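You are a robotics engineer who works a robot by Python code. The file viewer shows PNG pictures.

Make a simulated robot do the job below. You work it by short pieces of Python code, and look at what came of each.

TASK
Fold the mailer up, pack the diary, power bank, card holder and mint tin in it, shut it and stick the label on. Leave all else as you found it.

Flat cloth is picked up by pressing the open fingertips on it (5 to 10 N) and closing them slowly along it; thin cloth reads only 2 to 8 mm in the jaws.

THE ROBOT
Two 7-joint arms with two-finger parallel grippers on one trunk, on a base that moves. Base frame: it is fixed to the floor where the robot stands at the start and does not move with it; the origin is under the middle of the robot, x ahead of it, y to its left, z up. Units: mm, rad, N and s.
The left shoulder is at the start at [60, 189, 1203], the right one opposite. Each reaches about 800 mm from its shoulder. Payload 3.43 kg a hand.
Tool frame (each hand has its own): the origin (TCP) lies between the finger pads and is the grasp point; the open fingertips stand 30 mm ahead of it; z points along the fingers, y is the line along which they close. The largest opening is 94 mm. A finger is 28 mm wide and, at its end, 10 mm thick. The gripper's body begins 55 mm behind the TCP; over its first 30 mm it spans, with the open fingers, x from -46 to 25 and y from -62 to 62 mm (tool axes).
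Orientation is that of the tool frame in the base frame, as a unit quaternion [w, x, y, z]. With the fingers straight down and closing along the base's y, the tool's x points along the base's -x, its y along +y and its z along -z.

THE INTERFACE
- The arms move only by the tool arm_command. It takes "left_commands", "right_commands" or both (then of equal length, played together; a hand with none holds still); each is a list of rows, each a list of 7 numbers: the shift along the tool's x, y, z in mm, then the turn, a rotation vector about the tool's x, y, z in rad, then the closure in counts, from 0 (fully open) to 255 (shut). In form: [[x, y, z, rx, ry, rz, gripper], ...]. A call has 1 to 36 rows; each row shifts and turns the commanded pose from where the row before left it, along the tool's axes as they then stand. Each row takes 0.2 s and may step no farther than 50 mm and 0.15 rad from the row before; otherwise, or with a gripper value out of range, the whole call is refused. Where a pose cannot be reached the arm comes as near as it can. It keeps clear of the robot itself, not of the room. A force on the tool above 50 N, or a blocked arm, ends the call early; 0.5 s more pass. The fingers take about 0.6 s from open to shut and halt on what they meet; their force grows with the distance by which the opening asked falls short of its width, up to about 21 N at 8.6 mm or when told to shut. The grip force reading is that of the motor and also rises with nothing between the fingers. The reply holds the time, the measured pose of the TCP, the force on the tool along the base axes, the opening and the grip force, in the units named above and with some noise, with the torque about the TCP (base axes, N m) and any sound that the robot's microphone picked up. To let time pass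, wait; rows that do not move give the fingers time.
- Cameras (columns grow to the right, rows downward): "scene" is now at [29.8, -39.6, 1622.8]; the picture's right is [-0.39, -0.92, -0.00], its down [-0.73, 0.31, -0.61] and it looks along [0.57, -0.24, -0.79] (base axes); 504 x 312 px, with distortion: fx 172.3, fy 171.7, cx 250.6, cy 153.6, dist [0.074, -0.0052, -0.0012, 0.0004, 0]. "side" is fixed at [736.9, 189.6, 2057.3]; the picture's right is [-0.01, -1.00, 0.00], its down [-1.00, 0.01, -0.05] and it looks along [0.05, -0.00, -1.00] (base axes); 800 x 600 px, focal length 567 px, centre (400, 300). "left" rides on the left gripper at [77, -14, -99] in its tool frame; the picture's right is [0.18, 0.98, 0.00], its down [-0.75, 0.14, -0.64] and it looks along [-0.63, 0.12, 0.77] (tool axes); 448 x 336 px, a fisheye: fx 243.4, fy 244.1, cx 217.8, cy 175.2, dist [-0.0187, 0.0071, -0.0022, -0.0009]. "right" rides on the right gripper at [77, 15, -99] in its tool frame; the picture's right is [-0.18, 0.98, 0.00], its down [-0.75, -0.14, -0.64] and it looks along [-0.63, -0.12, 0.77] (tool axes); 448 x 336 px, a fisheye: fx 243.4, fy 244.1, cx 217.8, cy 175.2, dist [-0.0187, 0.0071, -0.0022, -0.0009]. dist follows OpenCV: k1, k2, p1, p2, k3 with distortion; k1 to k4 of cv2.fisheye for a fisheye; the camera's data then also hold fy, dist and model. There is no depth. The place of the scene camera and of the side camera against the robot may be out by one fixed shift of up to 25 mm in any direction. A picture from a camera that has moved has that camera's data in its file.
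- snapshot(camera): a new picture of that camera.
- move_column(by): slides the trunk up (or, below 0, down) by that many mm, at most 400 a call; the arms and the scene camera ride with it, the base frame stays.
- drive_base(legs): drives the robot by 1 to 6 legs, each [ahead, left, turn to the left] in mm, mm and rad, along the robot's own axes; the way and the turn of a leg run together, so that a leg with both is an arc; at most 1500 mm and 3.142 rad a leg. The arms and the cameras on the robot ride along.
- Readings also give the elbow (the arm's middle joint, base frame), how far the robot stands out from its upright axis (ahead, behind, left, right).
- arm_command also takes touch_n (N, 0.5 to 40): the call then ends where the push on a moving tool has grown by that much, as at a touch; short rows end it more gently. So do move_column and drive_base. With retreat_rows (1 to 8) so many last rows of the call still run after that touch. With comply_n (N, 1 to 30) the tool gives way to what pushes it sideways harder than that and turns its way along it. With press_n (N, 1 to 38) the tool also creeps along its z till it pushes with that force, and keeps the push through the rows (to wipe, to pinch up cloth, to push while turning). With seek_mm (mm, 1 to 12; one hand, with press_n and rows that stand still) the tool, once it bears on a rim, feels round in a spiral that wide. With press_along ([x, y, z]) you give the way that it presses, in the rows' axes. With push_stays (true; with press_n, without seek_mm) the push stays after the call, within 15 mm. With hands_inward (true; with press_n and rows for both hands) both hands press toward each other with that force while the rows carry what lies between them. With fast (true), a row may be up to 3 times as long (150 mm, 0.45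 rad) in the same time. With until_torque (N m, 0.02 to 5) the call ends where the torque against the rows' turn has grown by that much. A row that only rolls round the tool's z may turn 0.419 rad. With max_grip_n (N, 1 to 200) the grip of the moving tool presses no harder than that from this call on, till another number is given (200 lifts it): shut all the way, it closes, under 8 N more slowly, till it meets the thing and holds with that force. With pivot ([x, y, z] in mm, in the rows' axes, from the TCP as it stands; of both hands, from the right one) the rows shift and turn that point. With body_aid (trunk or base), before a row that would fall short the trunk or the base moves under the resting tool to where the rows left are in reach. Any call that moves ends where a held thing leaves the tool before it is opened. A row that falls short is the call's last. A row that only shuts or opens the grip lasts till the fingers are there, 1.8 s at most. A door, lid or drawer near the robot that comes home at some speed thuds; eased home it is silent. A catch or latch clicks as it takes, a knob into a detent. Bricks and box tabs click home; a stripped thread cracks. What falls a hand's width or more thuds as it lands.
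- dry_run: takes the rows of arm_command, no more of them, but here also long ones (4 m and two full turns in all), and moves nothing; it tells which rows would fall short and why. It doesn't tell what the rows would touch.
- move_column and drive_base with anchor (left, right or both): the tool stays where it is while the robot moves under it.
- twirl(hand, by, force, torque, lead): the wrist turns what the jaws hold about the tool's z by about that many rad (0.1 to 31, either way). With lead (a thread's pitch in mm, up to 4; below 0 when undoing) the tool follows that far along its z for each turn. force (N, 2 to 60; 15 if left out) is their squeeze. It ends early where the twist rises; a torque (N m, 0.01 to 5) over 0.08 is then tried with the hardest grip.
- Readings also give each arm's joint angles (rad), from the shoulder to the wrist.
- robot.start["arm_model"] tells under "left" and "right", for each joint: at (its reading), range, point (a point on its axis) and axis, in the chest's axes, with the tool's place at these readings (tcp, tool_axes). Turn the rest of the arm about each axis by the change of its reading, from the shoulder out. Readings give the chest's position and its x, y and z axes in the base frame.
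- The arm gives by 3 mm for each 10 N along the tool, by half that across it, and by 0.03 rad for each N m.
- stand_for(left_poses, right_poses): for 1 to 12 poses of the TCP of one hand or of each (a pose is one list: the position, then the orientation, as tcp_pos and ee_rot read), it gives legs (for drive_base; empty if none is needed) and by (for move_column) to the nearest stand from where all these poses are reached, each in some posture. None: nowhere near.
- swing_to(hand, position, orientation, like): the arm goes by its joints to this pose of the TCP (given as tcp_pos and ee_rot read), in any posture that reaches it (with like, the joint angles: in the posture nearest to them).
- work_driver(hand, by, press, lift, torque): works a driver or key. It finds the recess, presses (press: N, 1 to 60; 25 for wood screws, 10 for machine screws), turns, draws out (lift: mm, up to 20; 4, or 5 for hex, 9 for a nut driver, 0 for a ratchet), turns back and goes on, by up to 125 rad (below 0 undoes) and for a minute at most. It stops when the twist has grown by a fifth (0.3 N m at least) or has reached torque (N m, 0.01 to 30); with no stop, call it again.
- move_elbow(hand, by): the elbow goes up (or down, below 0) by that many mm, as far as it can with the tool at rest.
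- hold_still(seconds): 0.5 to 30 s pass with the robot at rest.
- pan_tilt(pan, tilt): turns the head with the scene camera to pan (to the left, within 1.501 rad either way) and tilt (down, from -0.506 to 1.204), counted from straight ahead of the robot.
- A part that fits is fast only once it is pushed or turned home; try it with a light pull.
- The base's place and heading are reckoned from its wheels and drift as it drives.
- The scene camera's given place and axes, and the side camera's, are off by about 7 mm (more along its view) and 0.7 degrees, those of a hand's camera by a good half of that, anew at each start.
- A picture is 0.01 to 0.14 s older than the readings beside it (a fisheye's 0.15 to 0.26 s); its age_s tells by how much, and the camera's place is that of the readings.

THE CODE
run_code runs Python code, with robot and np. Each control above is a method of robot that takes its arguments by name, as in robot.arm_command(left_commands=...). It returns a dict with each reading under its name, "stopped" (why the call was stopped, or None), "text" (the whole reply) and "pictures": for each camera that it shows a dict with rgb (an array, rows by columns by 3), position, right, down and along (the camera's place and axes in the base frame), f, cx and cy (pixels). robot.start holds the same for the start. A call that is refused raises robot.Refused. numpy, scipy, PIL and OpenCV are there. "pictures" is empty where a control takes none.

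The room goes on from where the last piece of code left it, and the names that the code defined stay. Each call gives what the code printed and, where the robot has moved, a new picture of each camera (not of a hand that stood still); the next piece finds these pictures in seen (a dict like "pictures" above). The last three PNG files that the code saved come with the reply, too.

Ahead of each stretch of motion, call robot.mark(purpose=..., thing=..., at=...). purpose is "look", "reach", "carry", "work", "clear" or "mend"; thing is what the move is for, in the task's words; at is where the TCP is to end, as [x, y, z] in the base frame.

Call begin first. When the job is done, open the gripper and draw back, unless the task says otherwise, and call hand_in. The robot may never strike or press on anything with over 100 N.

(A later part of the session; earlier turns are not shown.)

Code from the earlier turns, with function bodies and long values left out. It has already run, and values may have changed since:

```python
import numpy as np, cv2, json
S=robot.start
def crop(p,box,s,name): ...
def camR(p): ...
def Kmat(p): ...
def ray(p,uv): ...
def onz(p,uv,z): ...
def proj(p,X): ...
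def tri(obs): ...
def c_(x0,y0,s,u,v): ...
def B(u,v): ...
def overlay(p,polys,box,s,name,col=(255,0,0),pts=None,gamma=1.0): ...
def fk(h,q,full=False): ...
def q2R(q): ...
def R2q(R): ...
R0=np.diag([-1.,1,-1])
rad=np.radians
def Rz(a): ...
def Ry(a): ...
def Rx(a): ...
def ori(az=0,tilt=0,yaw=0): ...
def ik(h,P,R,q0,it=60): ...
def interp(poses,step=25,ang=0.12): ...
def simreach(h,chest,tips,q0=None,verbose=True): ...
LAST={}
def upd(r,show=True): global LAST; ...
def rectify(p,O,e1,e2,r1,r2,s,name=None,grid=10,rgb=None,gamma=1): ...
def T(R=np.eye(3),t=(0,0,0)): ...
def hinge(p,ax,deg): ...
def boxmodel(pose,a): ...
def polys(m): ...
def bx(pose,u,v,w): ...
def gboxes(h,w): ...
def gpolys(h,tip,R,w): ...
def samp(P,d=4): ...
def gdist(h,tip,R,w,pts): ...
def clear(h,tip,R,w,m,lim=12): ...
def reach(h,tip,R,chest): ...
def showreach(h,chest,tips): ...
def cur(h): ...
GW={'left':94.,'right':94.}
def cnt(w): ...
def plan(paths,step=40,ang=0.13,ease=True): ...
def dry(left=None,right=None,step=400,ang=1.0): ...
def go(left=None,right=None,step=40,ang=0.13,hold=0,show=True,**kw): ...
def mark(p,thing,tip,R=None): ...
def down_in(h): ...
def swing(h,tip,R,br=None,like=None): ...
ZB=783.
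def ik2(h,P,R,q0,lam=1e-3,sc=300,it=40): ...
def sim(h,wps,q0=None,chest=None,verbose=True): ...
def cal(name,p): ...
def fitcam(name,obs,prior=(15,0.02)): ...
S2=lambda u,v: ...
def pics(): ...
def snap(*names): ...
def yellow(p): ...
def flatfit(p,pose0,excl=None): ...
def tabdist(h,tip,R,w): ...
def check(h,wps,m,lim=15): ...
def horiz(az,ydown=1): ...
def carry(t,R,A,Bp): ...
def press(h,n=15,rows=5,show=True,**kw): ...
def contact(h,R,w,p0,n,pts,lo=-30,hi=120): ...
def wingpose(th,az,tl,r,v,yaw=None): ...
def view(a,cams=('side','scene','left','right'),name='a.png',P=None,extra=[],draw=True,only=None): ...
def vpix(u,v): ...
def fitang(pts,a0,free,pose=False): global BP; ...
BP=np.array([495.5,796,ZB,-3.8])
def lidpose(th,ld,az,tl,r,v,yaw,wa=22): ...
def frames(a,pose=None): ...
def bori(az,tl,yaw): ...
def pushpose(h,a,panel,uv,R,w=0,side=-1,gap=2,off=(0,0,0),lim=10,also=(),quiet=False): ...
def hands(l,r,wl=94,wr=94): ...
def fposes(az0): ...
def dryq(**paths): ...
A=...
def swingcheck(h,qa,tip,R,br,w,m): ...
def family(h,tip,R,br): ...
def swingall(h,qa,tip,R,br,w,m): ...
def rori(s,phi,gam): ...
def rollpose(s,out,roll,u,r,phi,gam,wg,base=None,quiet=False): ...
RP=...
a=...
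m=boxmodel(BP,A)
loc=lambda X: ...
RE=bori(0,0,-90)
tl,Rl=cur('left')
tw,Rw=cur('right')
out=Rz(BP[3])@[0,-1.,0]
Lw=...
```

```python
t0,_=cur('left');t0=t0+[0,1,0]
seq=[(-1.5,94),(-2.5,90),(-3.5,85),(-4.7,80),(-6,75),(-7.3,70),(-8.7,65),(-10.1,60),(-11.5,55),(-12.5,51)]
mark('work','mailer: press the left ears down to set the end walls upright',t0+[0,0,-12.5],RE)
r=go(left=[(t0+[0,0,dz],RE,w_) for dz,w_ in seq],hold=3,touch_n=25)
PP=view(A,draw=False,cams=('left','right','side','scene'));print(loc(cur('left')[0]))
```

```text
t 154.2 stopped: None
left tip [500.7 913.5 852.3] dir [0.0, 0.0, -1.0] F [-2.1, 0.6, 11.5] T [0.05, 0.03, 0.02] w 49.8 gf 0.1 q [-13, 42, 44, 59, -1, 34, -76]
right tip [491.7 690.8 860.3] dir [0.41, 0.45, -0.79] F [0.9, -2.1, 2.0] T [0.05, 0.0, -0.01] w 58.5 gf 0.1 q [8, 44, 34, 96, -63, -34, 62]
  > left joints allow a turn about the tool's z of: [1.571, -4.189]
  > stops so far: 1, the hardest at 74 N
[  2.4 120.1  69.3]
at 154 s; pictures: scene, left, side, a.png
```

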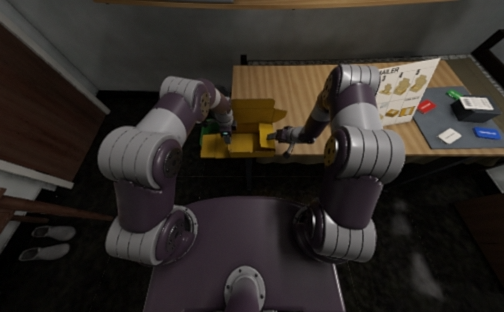

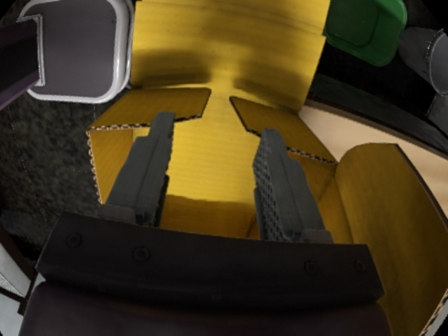

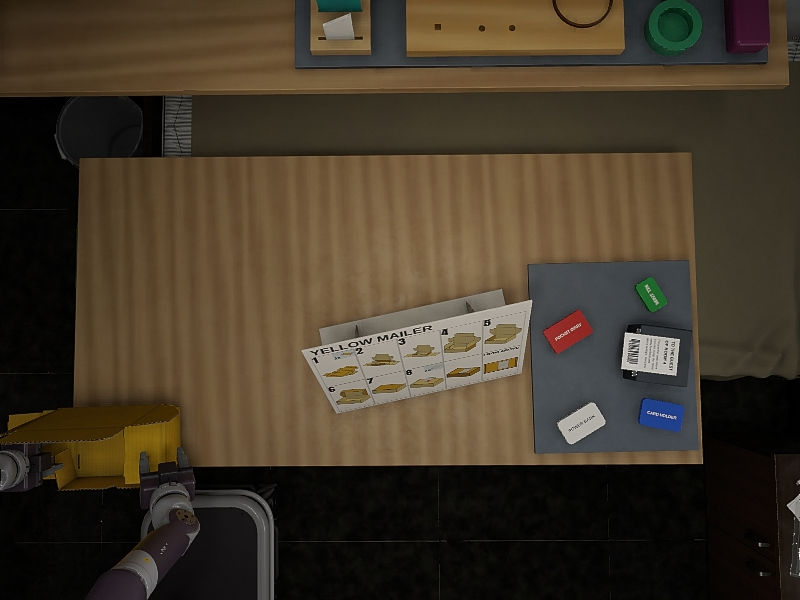

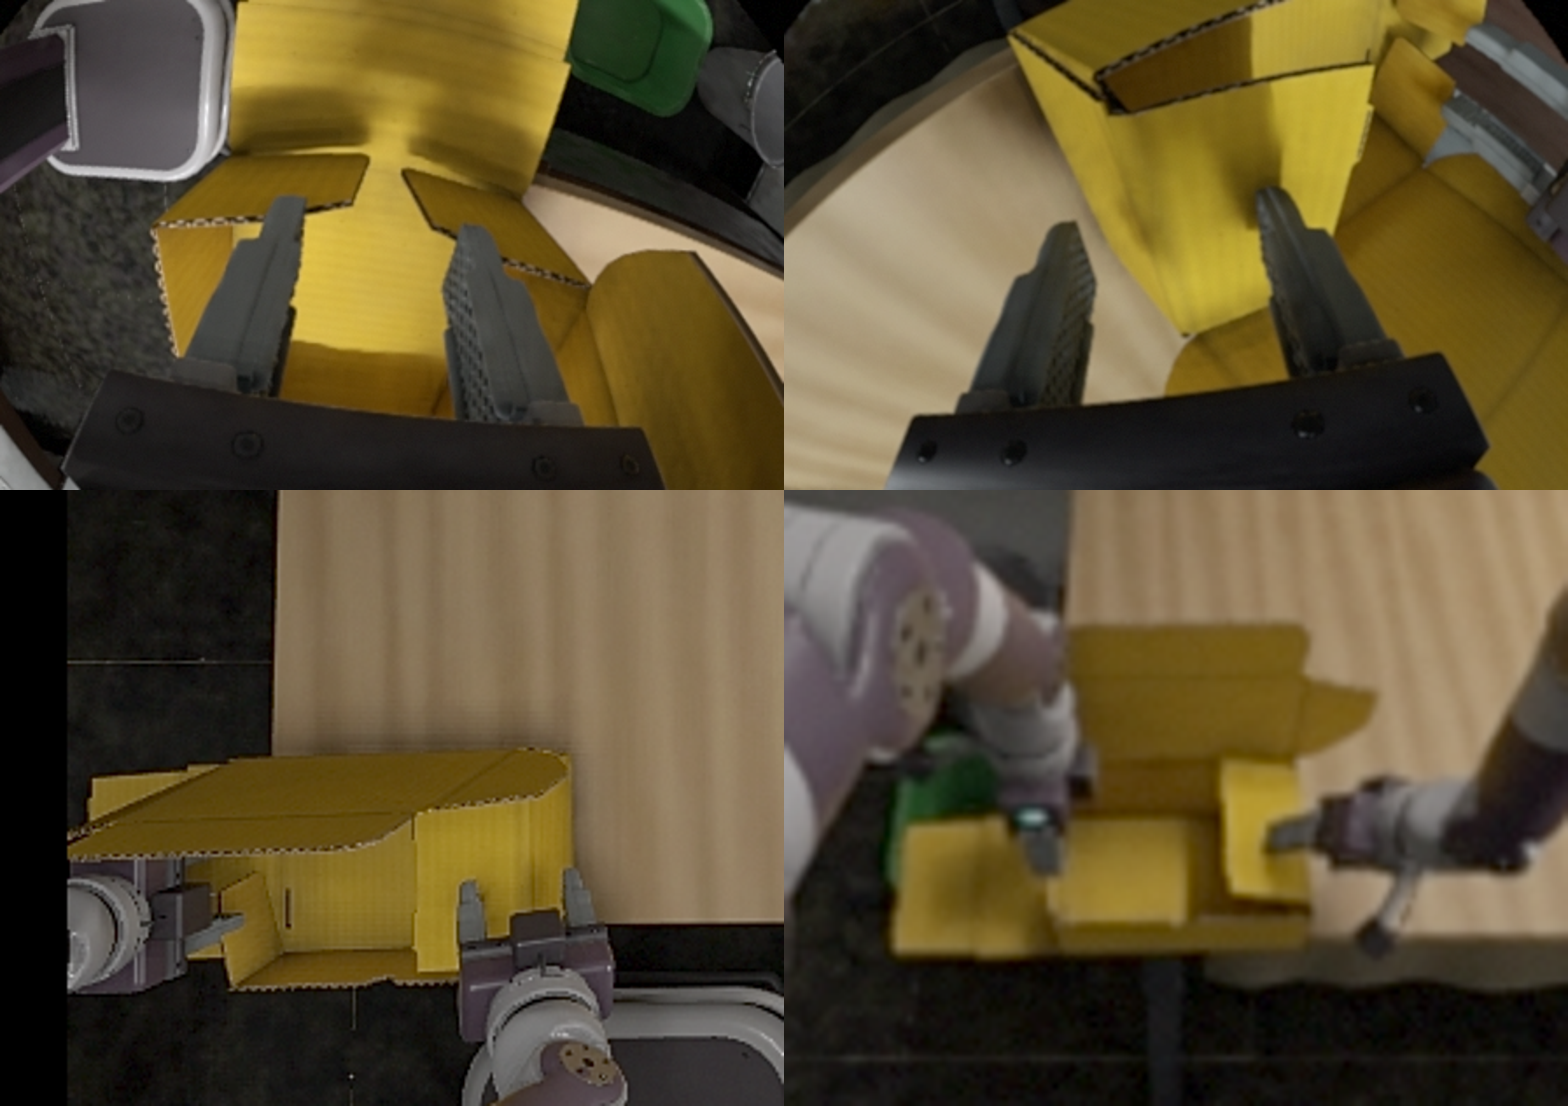

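```python
a=fitang([('inR',1,418,971),('outR',0,575,942),('inR',1,1373,66),('inR',0,1135,110),('outR',1,1113,112),('outR',0,1011,36),('front',6,1098,76),('front',4,384,978),('front',2,230,991),('lid',3,1304,677),('wingR',5,1378,692),('wingL',5,68,839),('earfL',1,368,156),('earfL',2,354,204),('earbL',1,403,171),('earbL',2,431,229),('front',2,153,228),('inL',2,92,779),('slot-1L',0,288,889),('slot-1L',1,289,928),('outL',3,527,198)],dict(A,outR=95,rollR=65,front=84,back=84),['outR','rollR','front','back','lid','earfL','earbL'],pose=True)
A.update(a);print(loc(cur('right')[0]))
RP=[rollpose(-1,*a) for a in[(90,85,-11,44,25,29,None),(90,100,-7,45,25,25,None),(90,120,-1,47,25,17,None),(90,140,4,50,25,9,None),(90,155,8,54,25,4,None),(90,168,11,58,25,1,None)]]
```

```text
{'outR': 94.4, 'rollR': 69.0, 'front': 83.3, 'back': 76.7, 'lid': 25.2, 'earfL': 77.9, 'earbL': 78.9} pose [502.4 798.1 783.    1.3] res [4.7 2.5 0.9 1.5 3.2 1.3 2.2 1.8 1.5 1.6 0.6 9.  1.1 3.1 0.8 3.2 1.4 3.8 0.8 1.5 5.3]
[ -13.2 -107.    77.3]
90 85 [-11. -96.  74.] w 54.0 ['earfR/tip- 5', 'outR/tip- 2', 'inR/tip+ 2'] table/tip- 53
90 100 [ -7. -95.  64.] w 56.0 ['earfR/tip- 6', 'outR/tip- 2', 'inR/tip+ 2'] table/tip- 44
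90 120 [ -1. -94.  51.] w 52.0 ['earfR/tip- 6', 'outR/tip- 2', 'inR/tip+ 2'] table/tip- 37
90 140 [  4. -97.  38.] w 43.0 ['earfR/tip- 6', 'earbR/tip- 7', 'outR/tip- 2', 'inR/tip+ 2'] table/tip- 29
90 155 [   8. -101.   27.] w 34.0 ['earfR/tip- 6', 'earbR/tip- 6', 'outR/tip- 2', 'inR/tip+ 2'] table/tip- 21
90 168 [  11. -106.   18.] w 22.0 ['earfR/tip- 5', 'earbR/tip- 5', 'outR/tip- 2', 'inR/tip+ 1'] table/tip- 13
at 154 s; pictures: none, as the robot has not moved
```

```python
r=go(left=[(cur('left')[0]+[0,0,-1.5],RE,46),(cur('left')[0]+[0,0,-3],RE,42)],hold=2,show=False);print(r['left_force'])
RP=[rollpose(-1,*a) for a in[(90,85,-12,33,25,29,50),(90,100,-9,35,25,25,None),(90,120,-3,39,25,17,None),(90,140,3,47,25,9,None),(90,155,8,54,25,4,None),(90,168,11,58,25,1,None)]]
mark('work','mailer: roll the right inner wall in',RP[-1][0],RP[-1][1])
r=go(right=RP[:3],step=4,ang=0.05,hold=2,touch_n=22)
PP=view(dict(A,outR=90,rollR=120),only=('outR','inR'),cams=('right','scene'))
```

```text
[-1.9, 0.0, 11.8]
90 85 [ -12. -105.   74.] w 50 ['inR/tip+ 2'] table/tip- 54
90 100 [  -9. -100.   68.] w 45.0 ['earfR/tip- 6', 'outR/tip- 2', 'inR/tip+ 2'] table/tip- 51
90 120 [ -3. -98.  56.] w 45.0 ['earfR/tip- 6', 'outR/tip- 3', 'inR/tip+ 2'] table/tip- 43
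90 140 [  3. -98.  40.] w 41.0 ['earfR/tip- 6', 'earbR/tip- 7', 'outR/tip- 2', 'inR/tip+ 2'] table/tip- 32
90 155 [   8. -101.   27.] w 34.0 ['earfR/tip- 6', 'earbR/tip- 6', 'outR/tip- 2', 'inR/tip+ 2'] table/tip- 21
90 168 [  11. -106.   18.] w 22.0 ['earfR/tip- 5', 'earbR/tip- 5', 'outR/tip- 2', 'inR/tip+ 1'] table/tip- 13
t 157.3 stopped: None
left tip [500.9 914.  850. ] dir [0.0, 0.0, -1.0] F [-2.6, 1.0, 11.8] T [0.13, -0.08, 0.01] w 40.0 gf 0.0 q [-12, 43, 44, 58, 0, 34, -76]
right tip [500.4 701.  839.6] dir [0.42, 0.28, -0.86] F [-0.2, -0.1, 3.2] T [0.08, 0.06, 0.01] w 44.8 gf 0.3 q [0, 42, 40, 90, -44, -24, 48]
  > right joints allow a turn about the tool's z of: [2.269, -4.887]
  > stops so far: 1, the hardest at 74 N
at 157 s; pictures: scene, right, left, side, a.png
```

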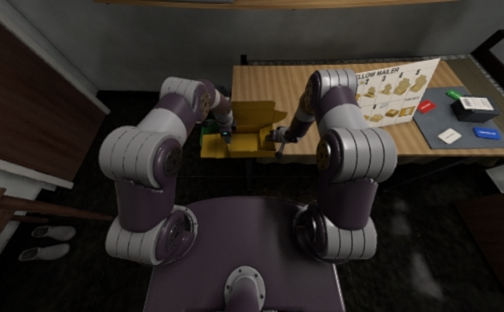

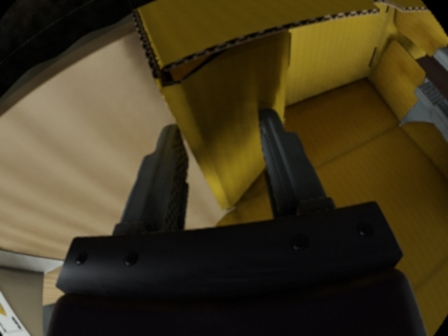

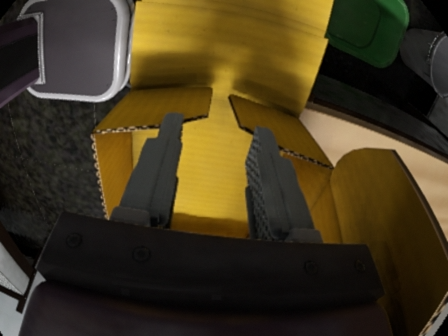

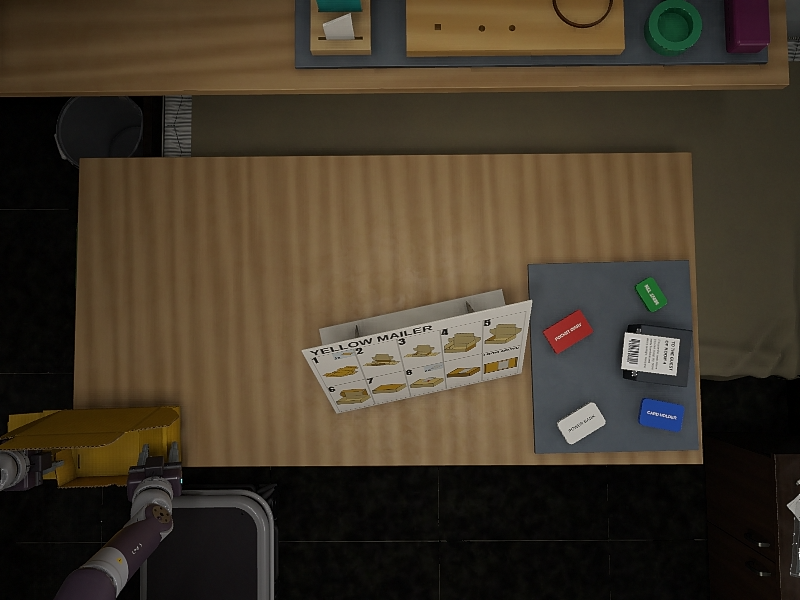

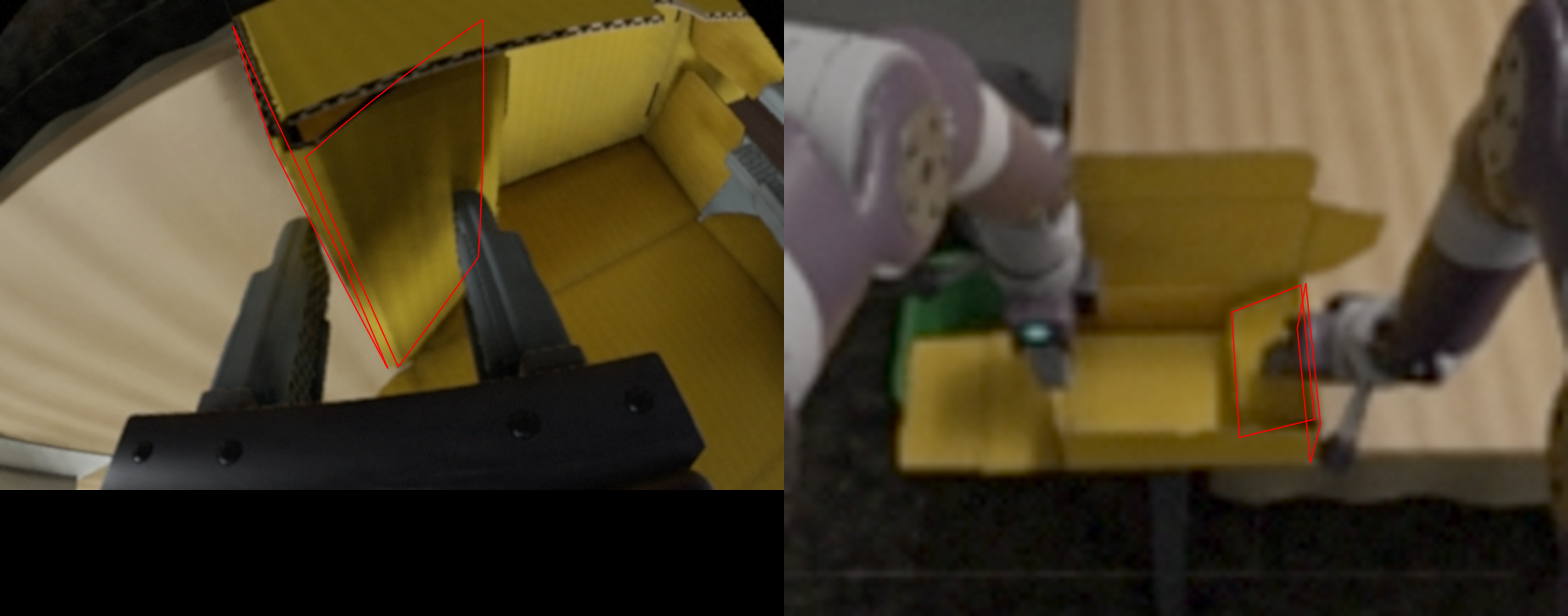

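```python
r=go(right=RP[3:],step=4,ang=0.05,hold=3,touch_n=22)
PP=view(dict(A,outR=90,rollR=168),only=('outR','inR','slot'),cams=('right','left'))
```

```text
t 160.5 stopped: None
left tip [500.6 914.4 849.7] dir [0.0, -0.0, -1.0] F [0.0, 1.0, 10.1] T [0.08, 0.04, 0.02] w 40.0 gf 0.1 q [-12, 43, 44, 58, 0, 34, -76]
right tip [516.2 692.9 804.8] dir [0.42, 0.02, -0.91] F [-4.0, -0.3, 13.2] T [0.33, 0.12, 0.08] w 25.5 gf 9.2 q [-9, 43, 50, 73, 13, -11, -5]
  > right joints allow a turn about the tool's z of: [5.585, -2.967]
  > stops so far: 1, the hardest at 74 N
at 161 s; pictures: scene, right, side, a.png
```

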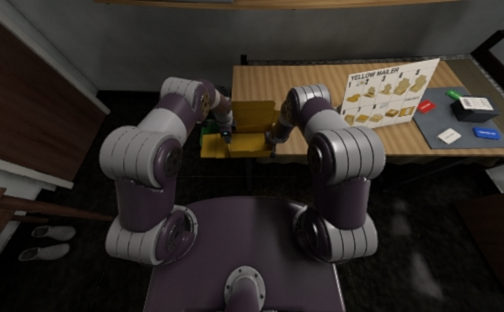

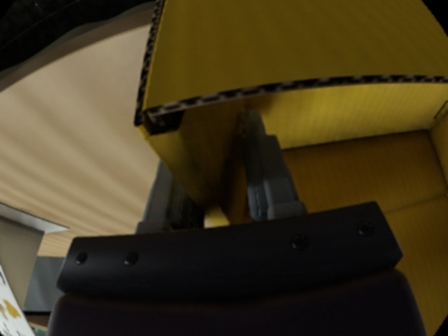

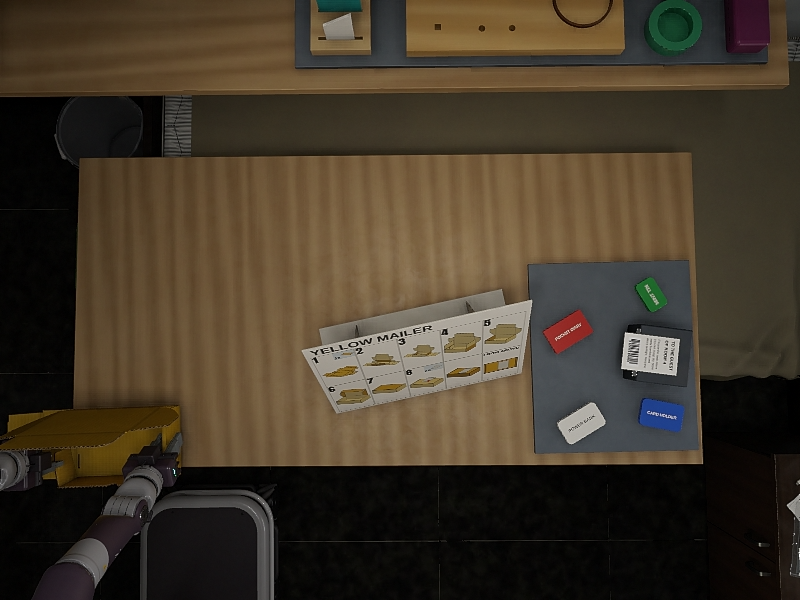

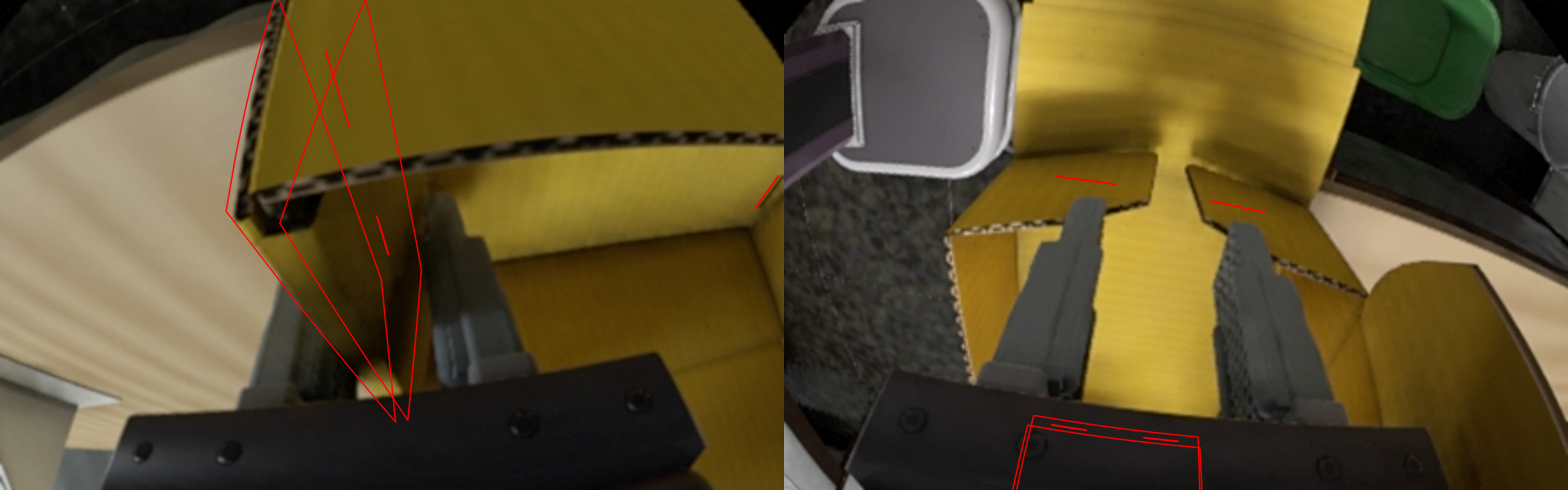

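```python
tw,Rw=cur('right');R1=rori(-1,25,0);print(loc(tw))
mark('work','mailer: press the right inner wall home',bx(BP,11,-112,21),R1)
c0=RP[-1][0]-tw   # commanded minus measured
def wp(v,w,g): return (bx(BP,11,v,w)-c0,R1,g)
r=go(right=[wp(-107.5,20.5,18),wp(-109.5,21.5,12),wp(-111,22,6),wp(-112,22,0)],hold=4)
PP=view(dict(A,outR=90,rollR=180),only=('slot',),cams=('right','scene'));print(loc(cur('right')[0]))
```

```text
[  11.3 -105.5   21.8]
t 162.6 stopped: None
left tip [502.  915.3 849.3] dir [0.0, -0.0, -1.0] F [0.7, 0.4, 12.2] T [0.1, -0.01, -0.04] w 40.8 gf 0.1 q [-12, 43, 44, 58, 0, 34, -76]
right tip [517.7 687.1 806.2] dir [0.43, 0.01, -0.9] F [1.2, 2.1, 1.2] T [0.25, -0.01, 0.08] w 13.6 gf 16.5 q [-8, 43, 50, 74, 14, -12, -7]
  > right joints allow a turn about the tool's z of: [5.585, -2.793]
  > stops so far: 1, the hardest at 74 N
[  12.7 -111.3   23.2]
at 163 s; pictures: scene, right, side, a.png
```

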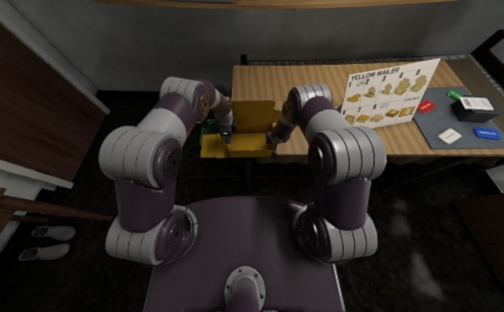

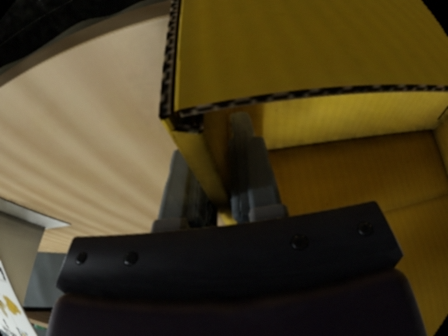

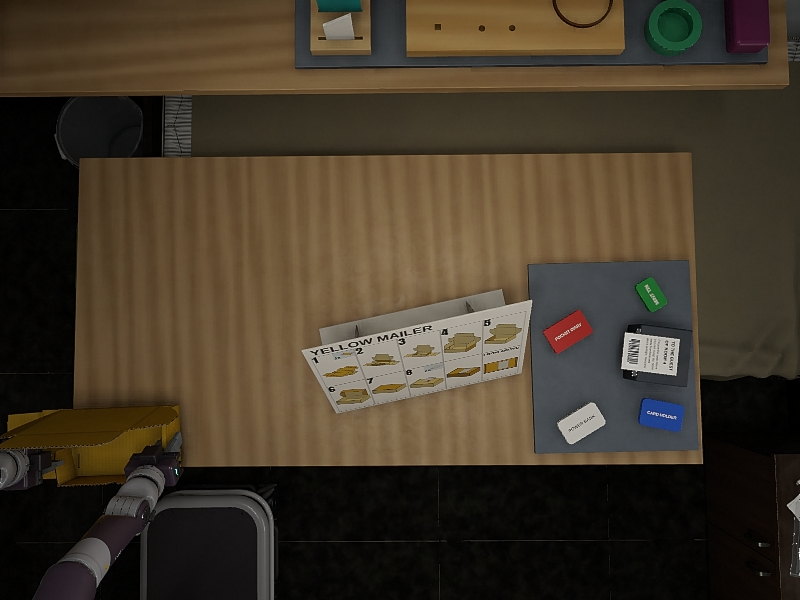

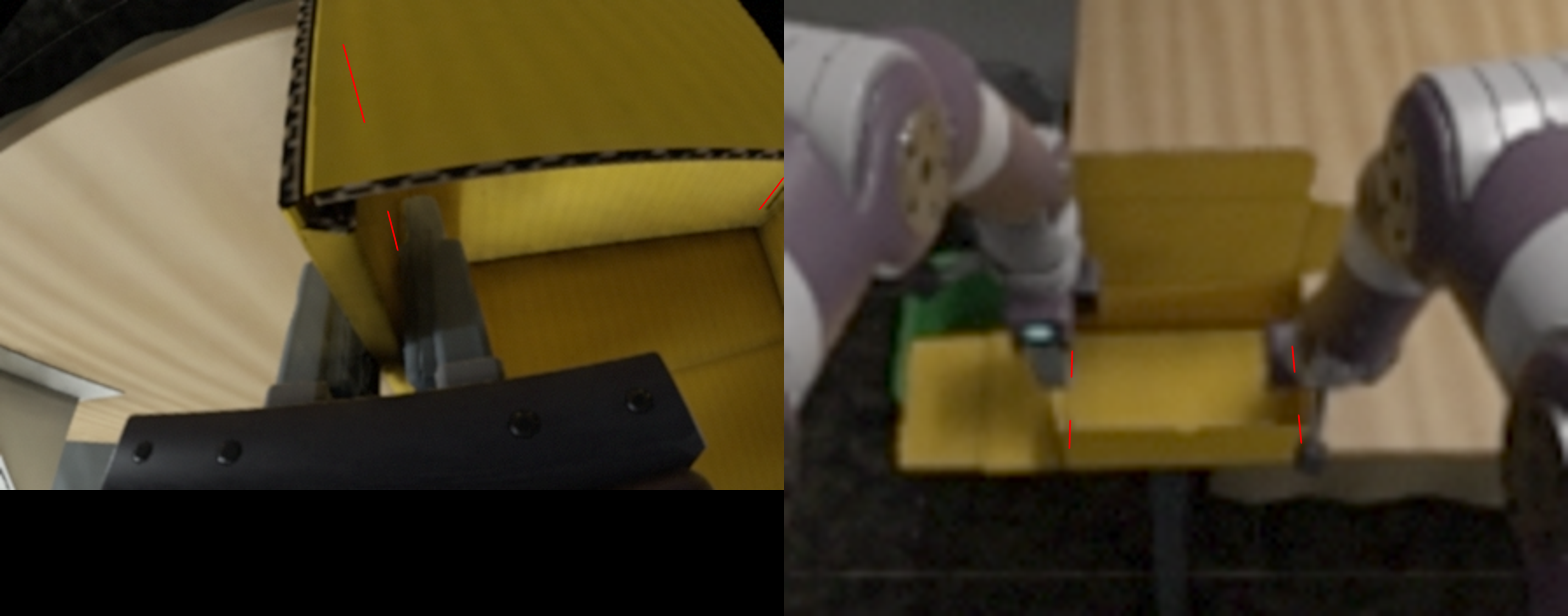

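```python
print([k for k in r.keys() if k not in S.keys()])
tw,Rw=cur('right')
r=go(right=[(tw+[0,0,-5],Rw,0,1)],hold=3,touch_n=22)
crop((255*(snap('right')['right']['rgb']/255.)**.5).astype(np.uint8),(140,70,320,240),5,'a.png');print(loc(cur('right')[0]))
```

```text
['left_mean force', 'right_mean force', "right joints allow a turn about the tool's z of", 'stops so far']
t 164.4 stopped: None
left tip [502.  915.4 849.3] dir [0.0, -0.0, -1.0] F [1.5, 0.7, 11.1] T [0.08, 0.01, 0.0] w 40.8 gf 0.0 q [-12, 43, 44, 58, 0, 34, -76]
right tip [517.7 686.6 806.1] dir [0.43, 0.01, -0.9] F [-1.5, 1.2, 14.5] T [0.08, 0.2, 0.14] w 13.1 gf 15.6 q [-8, 43, 50, 74, 14, -12, -8]
  > right joints allow a turn about the tool's z of: [5.585, -2.967]
  > stops so far: 1, the hardest at 74 N
[  12.7 -111.8   23.1]
at 164 s; pictures: scene, side, a.png
```

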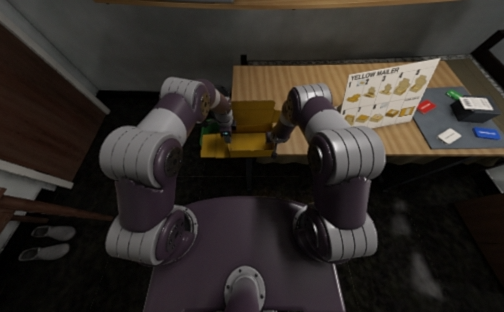

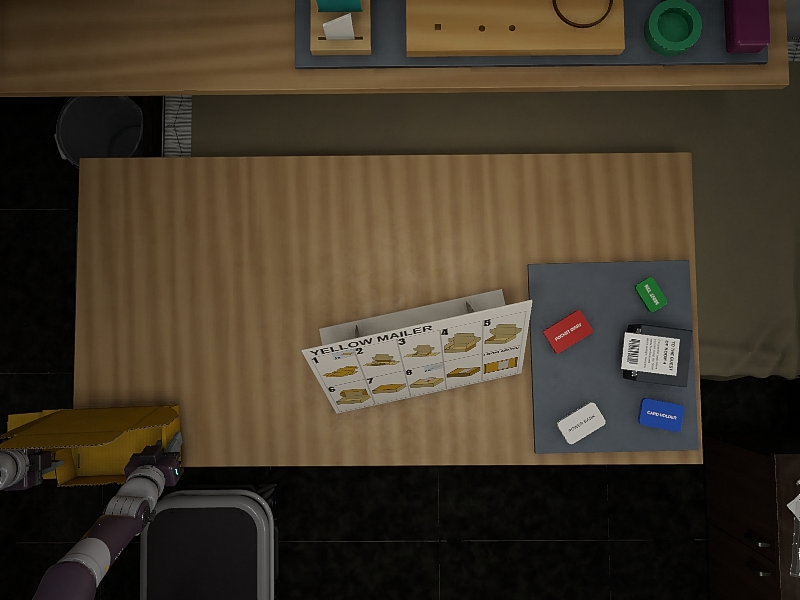

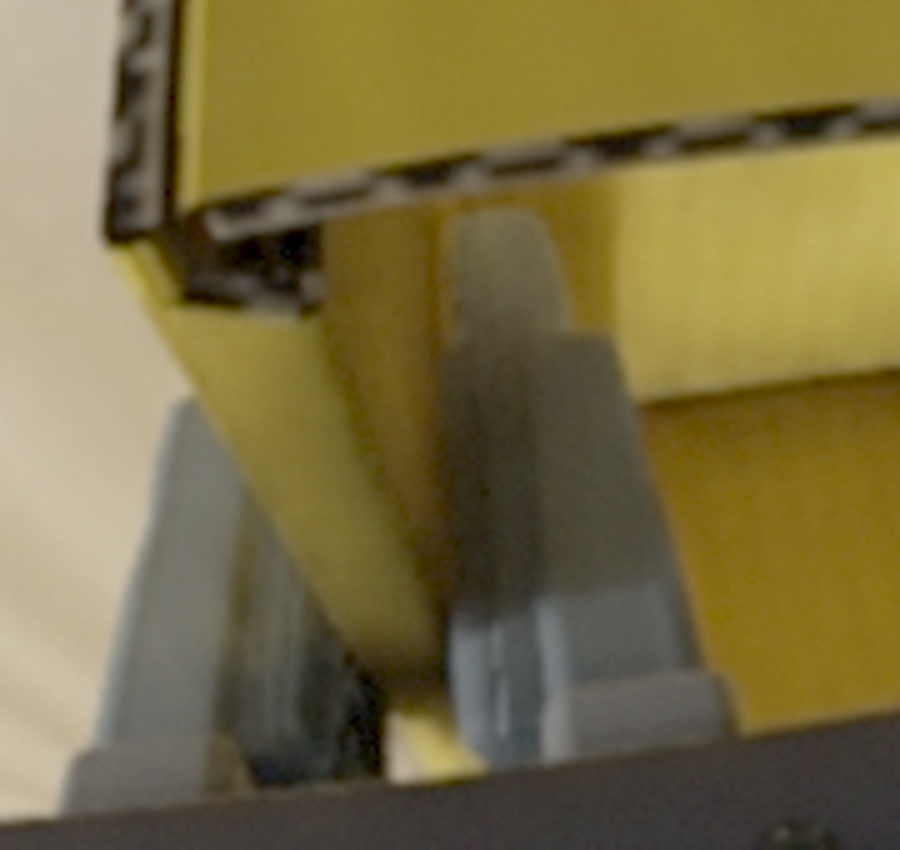

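```python
tw,Rw=cur('right')
r=go(right=[(tw+[0,0,5],Rw,0,2.5)],hold=1,show=False,max_grip_n=9)
tw,Rw=cur('right');print(loc(tw),r['right_force'],r['right_gripper_width'],r['right_grip_force'])
r=go(right=[(tw+[0,0,-18],Rw,0,1.5)],hold=2,touch_n=22)
crop((255*(snap('right')['right']['rgb']/255.)**.5).astype(np.uint8),(120,70,320,240),4,'a.png');print(loc(cur('right')[0]))
```

```text
[  12.6 -111.8   23. ] [1.4, 3.0, 2.5] 13.4 8.6
t 168.1 stopped: None
left tip [502.  915.6 849.3] dir [0.0, -0.0, -1.0] F [0.8, 1.0, 11.6] T [0.13, -0.03, 0.02] w 40.7 gf 0.0 q [-12, 43, 44, 58, 0, 34, -76]
right tip [519.5 685.2 790.1] dir [0.43, 0.0, -0.9] F [-0.7, 1.8, 11.5] T [0.09, 0.16, 0.16] w 14.0 gf 7.5 q [-8, 46, 49, 72, 16, -13, -9]
  > right joints allow a turn about the tool's z of: [5.585, -2.967]
  > heard: click, click
  > stops so far: 1, the hardest at 74 N
[  14.4 -113.2    7.1]
at 168 s; pictures: scene, right, side, a.png
```

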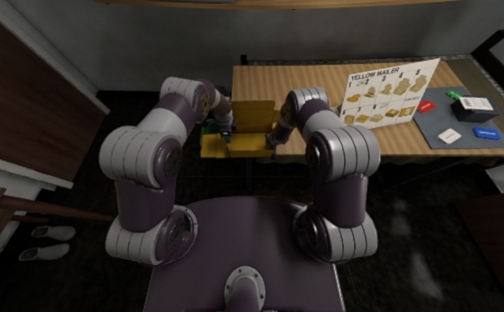

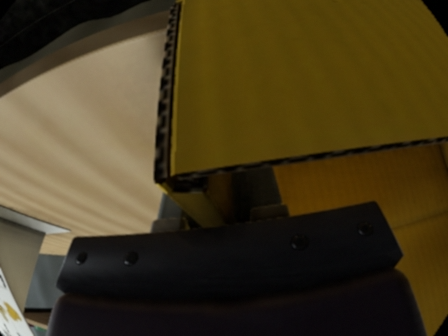

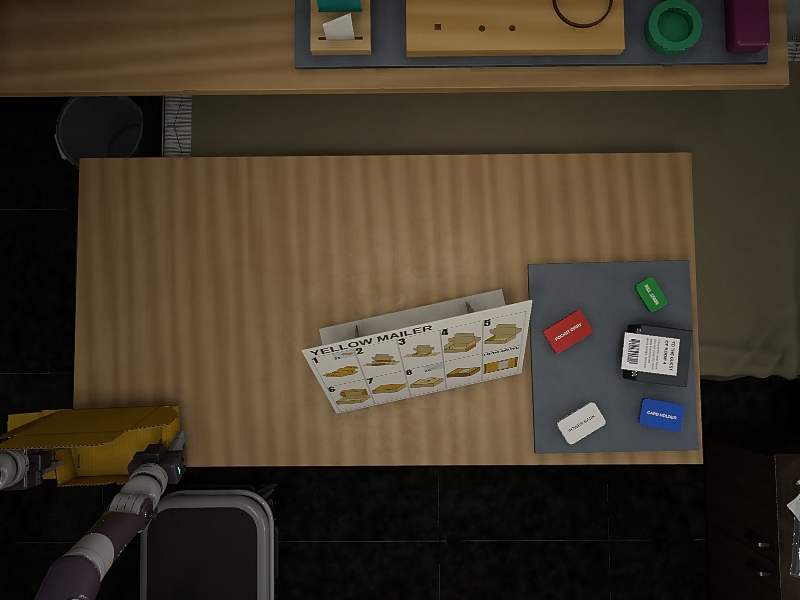

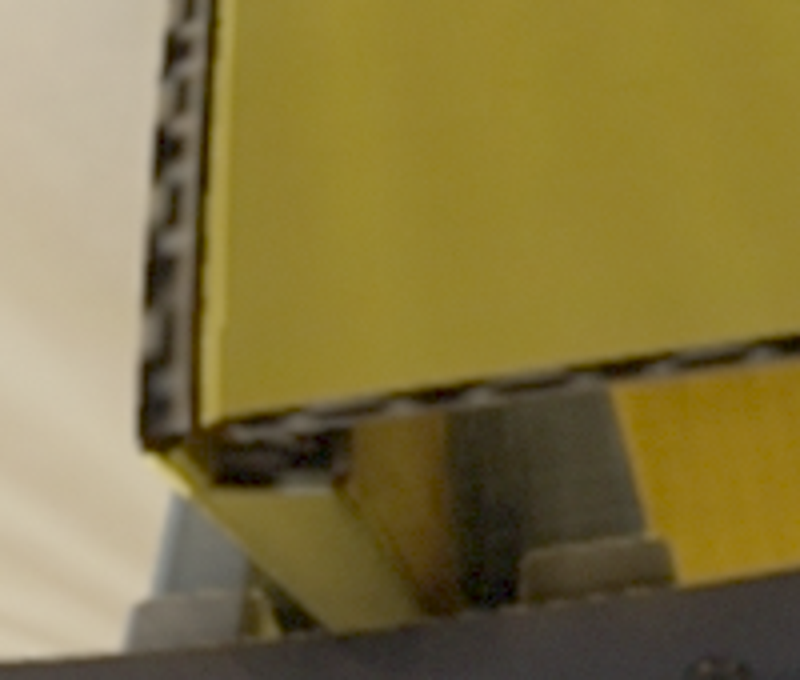

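```python
A.update(outR=90,rollR=180,earfR=90,earbR=90,front=84,back=82,earfL=78,earbL=79,lid=25)
ch=np.array(LAST['chest position']);goalB=np.array([530,748,ZB,0.])
tw,Rw=cur('right');tg,Rg=carry(tw,Rw,BP,goalB)
showreach('right',ch,[('H',bx(goalB,46,-38,0),R0),('H4',bx(goalB,46,-38,0),ori(0,4,0))])
BP0=BP.copy();tl,Rl=cur('left');m=boxmodel(BP,A)
Lw=[(tl+[-4,2,16],Rl,40,12),(bx(BP,-30,175,105),bori(-60,8,-65),15),(bx(BP,-50,235,110),bori(-60,15,-35),0)]
check('left',Lw,m);qa=sim('left',Lw)
BP=goalB.copy();m2=boxmodel(BP,A)
A2=dict(A,lid=2)
LPs=[rollpose(1,*a,base=A2) for a in[(0,0,-25,48,25,55,0),(15,5,-25,46,25,55,0),(30,8,-25,43,25,55,0),(45,8,-24,40,25,52,8),(60,8,-22,39,25,47,22),(75,8,-20,39,25,42,38),(88,10,-18,39,25,40,50)]]
tpre=LPs[0][0]+[-15,55,75];print(tpre)
swingall('left',qa,tpre,LPs[0][1],'out',0,m)
BP=BP0
Hw=[(tg,Rg,0),(tg+[-6,0,14],Rg,45),(bx(goalB,-12,-112,92),ori(-5,24,0),45),(bx(goalB,-2,-42,88),ori(-14,18,0),70),(bx(goalB,10,-38,35),ori(-14,6,0),94),(bx(goalB,46,-38,8),R0,94)]
q=sim('right',Hw)
```

```text
H         in  14 [-9, 84, 0, 55, 0, 41, 9] | out -16 [-9, 74, 31, 27, 180, -49, -171]
H4        in  16 [-9, 69, 31, 37, -1, 39, 10] | out -15 [-9, 69, 31, 37, 179, -39, -170]
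  clear: [(-9.0, 'lid/body2', [500, 917, 857]), (-16.0, 'tuck/wrist', [500, 917, 857]), (5.0, 'earfL/tip-', [500, 917, 857]), (5.0, 'earbL/tip+', [500, 917, 857]), (-10.0, 'wingL/body', [500, 917, 857]), (76.0, 'table/tip-', [500, 917, 857])]
   [498, 918, 865] [-12, 40, 44, 60, 0, 35, -76] miss 0 margin 20 minj6 35
   [468, 972, 888] [-1, 26, 53, 72, 15, 26, -76] miss 0 margin 21 minj6 26
   [447, 1032, 893] [12, 19, 59, 76, 35, 25, -77] miss 0 margin 30 minj6 25
0 0 [-25. 245. -35.] w 0 ['inL/fin- 2'] table/tip- 61
15 5 [-25. 244.  14.] w 0 ['inL/fin- 2'] table/tip- 64
30 8 [-25. 227.  53.] w 0 ['inL/fin- 2'] table/tip+ 70
45 8 [-24. 206.  76.] w 8 ['inL/tip- 2'] table/tip+ 73
60 8 [-22. 188.  89.] w 22 ['inL/tip- 2'] table/tip+ 76
75 8 [-20. 167.  97.] w 38 ['inL/tip- 2'] table/tip+ 76
88 10 [-18. 144.  99.] w 50 ['inL/tip- 2'] table/tip+ 74
[ 490.  1047.6  822.9]
[  33   56   84    4 -112  -67  113] [ 88  83 100 120 131 119 103  90  73  46  29]
[  33   55   72   25 -108  -64  105] [ 88  86  99 116 125 123 106  91  66  41  29]
[  33   59   54   47 -104  -62   96] [ 88  88  97 112 121 117 103  81  59  37  29]
[ 33  75  14  80 -99 -60  85] [ 88  90  96 110 117 113  98  75  52  32  29]
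   [544, 635, 790] [-1, 49, 48, 66, 5, -8, -5] miss 0 margin 46 minj6 8
   [538, 635, 804] [-1, 45, 49, 69, 5, -8, -4] miss 0 margin 46 minj6 8
   [518, 636, 875] [-2, 34, 41, 87, 22, -7, -21] miss 0 margin 46 minj6 7
   [528, 706, 871] [-13, 64, -12, 109, 108, -8, -96] miss 0 margin 14 minj6 7
   [540, 710, 818] [-12, 73, -7, 89, 164, -19, -153] miss 21 margin 0 minj6 9
   [576, 710, 791] [-12, 81, -7, 74, 164, -29, -154] miss 64 margin 0 minj6 21
at 168 s; pictures: none, as the robot has not moved
```

```python
P=view(A)
```

```text
at 168 s; pictures: a.png
```

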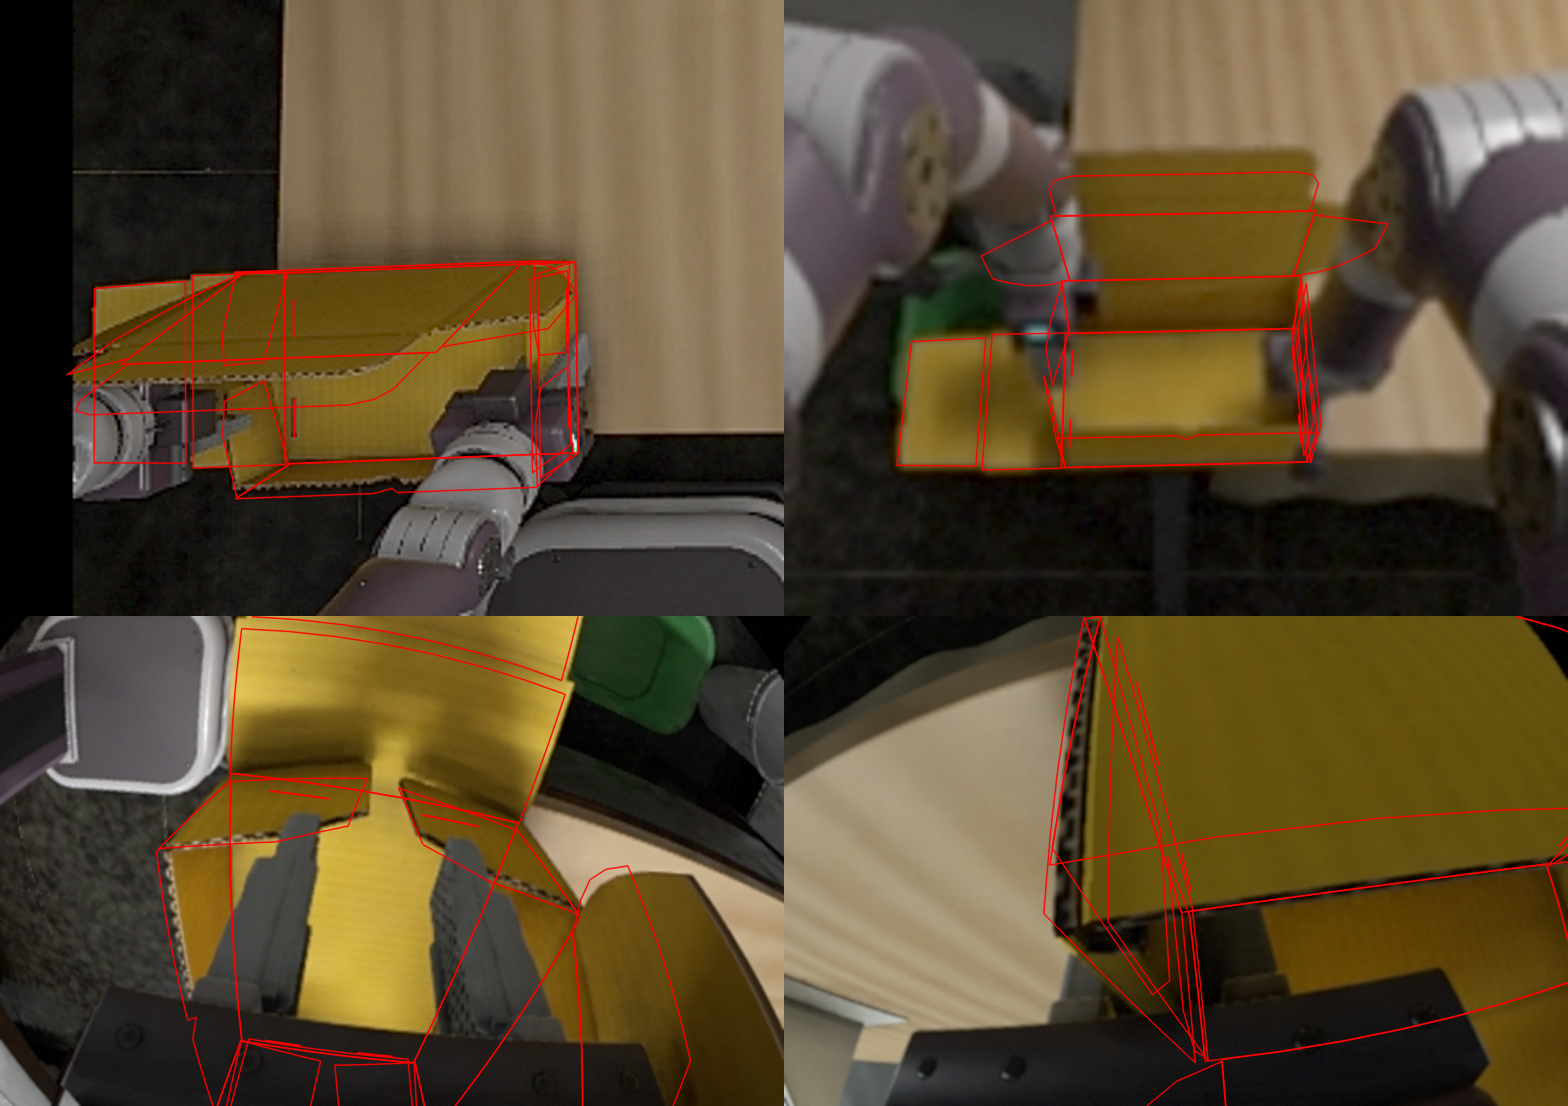

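```python
BP0=np.array(BP,float);goalB=np.array([525,748,783,0.])
tl,Rl=cur('left');tr,Rr_=cur('right')
tg,Rg=carry(tr+[0,0,3],Rr_,BP0,goalB)
Lw=[(tl+[-4,2,16],Rl,40,12),(bx(BP0,-30,175,105),bori(-60,8,-65),15),(bx(BP0,-50,235,110),bori(-60,15,-35),0)]
Rw=[(tr+[0,0,3],Rr_,0,12),(tr+[0,0,3]+0.45*(tg-tr-[0,0,3]),Rr_,0,15),(tg,Rg,0,15)]
m0=boxmodel(BP0,A);check('left',Lw,m0);ql=sim('left',Lw);qr=sim('right',Rw)
BP=goalB.copy();m1=boxmodel(BP,A)
up=tg-90*Rg[:,2]
def holdpose(u,v,tilt,dz=0):
    R=bori(0,tilt,0);return (bx(BP,u,v,14*abs(np.sin(rad(tilt)))+dz),R,94)
print(loc(tg),loc(up),clear('right',up,Rg,26,m1,25))
Hp=holdpose(26,-38,14);pre=(Hp[0]-95*Hp[1][:,2],Hp[1],94)
for p in (pre,Hp): print(loc(p[0]),clear('right',*p,m1,30))
qr2=sim('right',[(up,Rg)],qr)
for q in family('right',pre[0],pre[1],'in')[::3]: print(np.round(np.degrees(q)).astype(int))
swingall('right',qr2,pre[0],pre[1],'in',30,m1)
```

```text
clear: [(-9.0, 'lid/body2', [500, 917, 857]), (-16.0, 'tuck/wrist', [500, 917, 857]), (5.0, 'earfL/tip-', [500, 917, 857]), (5.0, 'earbL/tip+', [500, 917, 857]), (-10.0, 'wingL/body', [500, 917, 857]), (76.0, 'table/tip-', [500, 917, 857])]
   [498, 918, 865] [-12, 40, 44, 60, 0, 35, -76] miss 0 margin 20 minj6 35
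   [468, 972, 888] [-1, 26, 53, 72, 15, 26, -76] miss 0 margin 21 minj6 26
   [447, 1032, 893] [12, 19, 59, 76, 35, 25, -77] miss 0 margin 30 minj6 25
   [519, 685, 793] [-8, 46, 48, 72, 16, -12, -9] miss 0 margin 47 minj6 12
   [528, 663, 793] [-5, 47, 49, 70, 10, -11, -7] miss 0 margin 46 minj6 11
   [539, 635, 793] [-1, 48, 49, 67, 5, -9, -4] miss 0 margin 46 minj6 9
[  14.4 -113.2   10.1] [ -23.8 -112.5   91.5] ['earfR/tip+ 19', 'outR/tip- 17', 'inR/tip+ 16']
[  3.  -38.   95.6] ['lid/body 20', 'tuck/body2 17', 'wingR/body 21', 'outR/tip- 28', 'inR/tip- 24']
[ 26.  -38.    3.4] ['floor/tip- 0', 'front/cam 26', 'lid/body2 22', 'tuck/wrist 20', 'earfR/fin- 14', 'earbR/fin- 12', 'wingR/body 24', 'outR/fin- 15', 'inR/fin- 9']
   [501, 636, 874] [-1, 27, 52, 85, 5, -9, -4] miss 0 margin 43 minj6 9
[-11  21  95  12  -4  38  14]
[-11  21  85  28  -5  32  14]
[-11  24  72  43  -6  26  16]
[-11  30  57  59  -7  20  17]
[-11  39  37  76 -10  14  20]
[-11  60  -6 104 -17   9  28]
[-11  21  95  12  -4  38  14] [18  9  5  4  9 17 24 22 19 18 17]
[-11  23  77  38  -5  28  15] [18 12 10  9 11 17 24 29 24 20 17]
[-11  32  51  65  -8  18  18] [18 13 12 12 14 19 25 32 27 22 17]
[-11  60  -6 104 -17   9  28] [18 16 17 18 21 25 28 25 21 18 17]
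at 168 s; pictures: none, as the robot has not moved
```

```python
up=tg-102*Rg[:,2];pre=(Hp[0]-108*Hp[1][:,2],Hp[1],94)
qr2=sim('right',[(up,Rg)],qr);swingall('right',qr2,pre[0],pre[1],'in',30,m1)
Fm=family('right',pre[0],pre[1],'in');qlike=min(Fm,key=lambda q:abs(np.degrees(q[5])-22));print(np.degrees(qlike).round())
def pivotposes(u0,v,t0,ts):
    "roll over the fingertip's end without sliding"
    un=u0-14*np.cos(rad(t0));o=[]
    for t in ts:
        u=un+14*np.cos(rad(t)) if t>=0 else un+28-14*np.cos(rad(t));o.append(holdpose(u,v,t))
    return o
PV=pivotposes(26,-38,14,[7,0,-4,-8])
q=sim('right',[Hp]+PV,qlike)
for p in PV:
    for lid in np.arange(25,-25,-1.):
        a=dict(A,lid=lid);mm=boxmodel(BP,a)
        d=min(gdist('right',*p,samp(mm[k]))[0] for k in('lid','tuck'))
        if d>0: break
    print(loc(p[0]),'lid',lid,clear('right',*p,mm,8))
A2=dict(A,lid=2)
LPs=[rollpose(1,*x,base=A2) for x in [(0,0,-25,48,25,55,0),(15,5,-25,46,25,55,0),(30,8,-25,43,25,55,0),(45,8,-24,40,25,52,8),(60,8,-22,39,25,47,22),(75,8,-20,39,25,42,38),(88,10,-18,39,25,40,50)]]
print(LPs[0][0]);tpre=np.array([485,1048,823.])
swingall('left',ql,tpre,LPs[0][1],'out',0,m1)
BP=BP0.copy()
```

```text
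[496, 636, 885] [-1, 24, 53, 87, 5, -9, -5] miss 0 margin 42 minj6 9
[-11  18  95  16  -4  38  14] [27 20 17 15 17 22 25 22 19 17 16]
[-11  19  80  37  -5  30  15] [27 22 21 20 21 25 31 28 23 20 16]
[-11  28  55  63  -7  20  17] [27 24 23 23 24 28 33 32 26 21 16]
[-11  49  11  96 -14  11  24] [27 25 26 27 29 33 33 29 24 20 16]
[-11.  26.  61.  58.  -7.  22.  17.]
   [551, 710, 786] [-10, 51, 55, 42, -7, 19, 17] miss 0 margin 33 minj6 19
   [551, 710, 785] [-10, 58, 47, 38, -2, 30, 11] miss 0 margin 25 minj6 22
   [551, 710, 783] [-9, 66, 38, 33, 0, 43, 9] miss 0 margin 12 minj6 33
   [551, 710, 784] [-9, 71, 33, 30, 1, 50, 8] miss 0 margin 5 minj6 46
   [552, 710, 785] [-8, 79, 17, 36, 2, 55, 7] miss 0 margin 0 minj6 54
[ 26.3 -38.    1.7] lid 21.0 ['floor/tip- 0', 'tuck/wrist 2']
[ 26.4 -38.    0. ] lid 12.0 ['floor/tip+ 0', 'lid/wrist 6', 'tuck/wrist 2']
[ 26.4 -38.    1. ] lid 7.0 ['floor/tip+ 0', 'lid/body2 3', 'tuck/wrist 0', 'wingR/body 6']
[ 26.6 -38.    1.9] lid 1.0 ['floor/tip+ 0', 'lid/body2 0', 'tuck/wrist 2', 'wingR/body 4']
0 0 [-25. 245. -35.] w 0 ['inL/fin- 2'] table/tip- 61
15 5 [-25. 244.  14.] w 0 ['inL/fin- 2'] table/tip- 64
30 8 [-25. 227.  53.] w 0 ['inL/fin- 2'] table/tip+ 70
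45 8 [-24. 206.  76.] w 8 ['inL/tip- 2'] table/tip+ 73
60 8 [-22. 188.  89.] w 22 ['inL/tip- 2'] table/tip+ 76
75 8 [-20. 167.  97.] w 38 ['inL/tip- 2'] table/tip+ 76
88 10 [-18. 144.  99.] w 50 ['inL/tip- 2'] table/tip+ 74
[500.  992.6 747.9]
[  33   55   86    3 -112  -67  113] [112 111 137 161 163 157 141 124 101  72  45]
[  33   54   74   24 -109  -64  105] [112 110 134 159 161 159 144 127  97  70  45]
[  33   59   51   51 -104  -61   94] [112 109 130 153 160 156 147 122  93  67  45]
[ 33  80   4  88 -98 -59  83] [112 110 129 150 162 157 146 122  92  65  45]
at 168 s; pictures: none, as the robot has not moved
```

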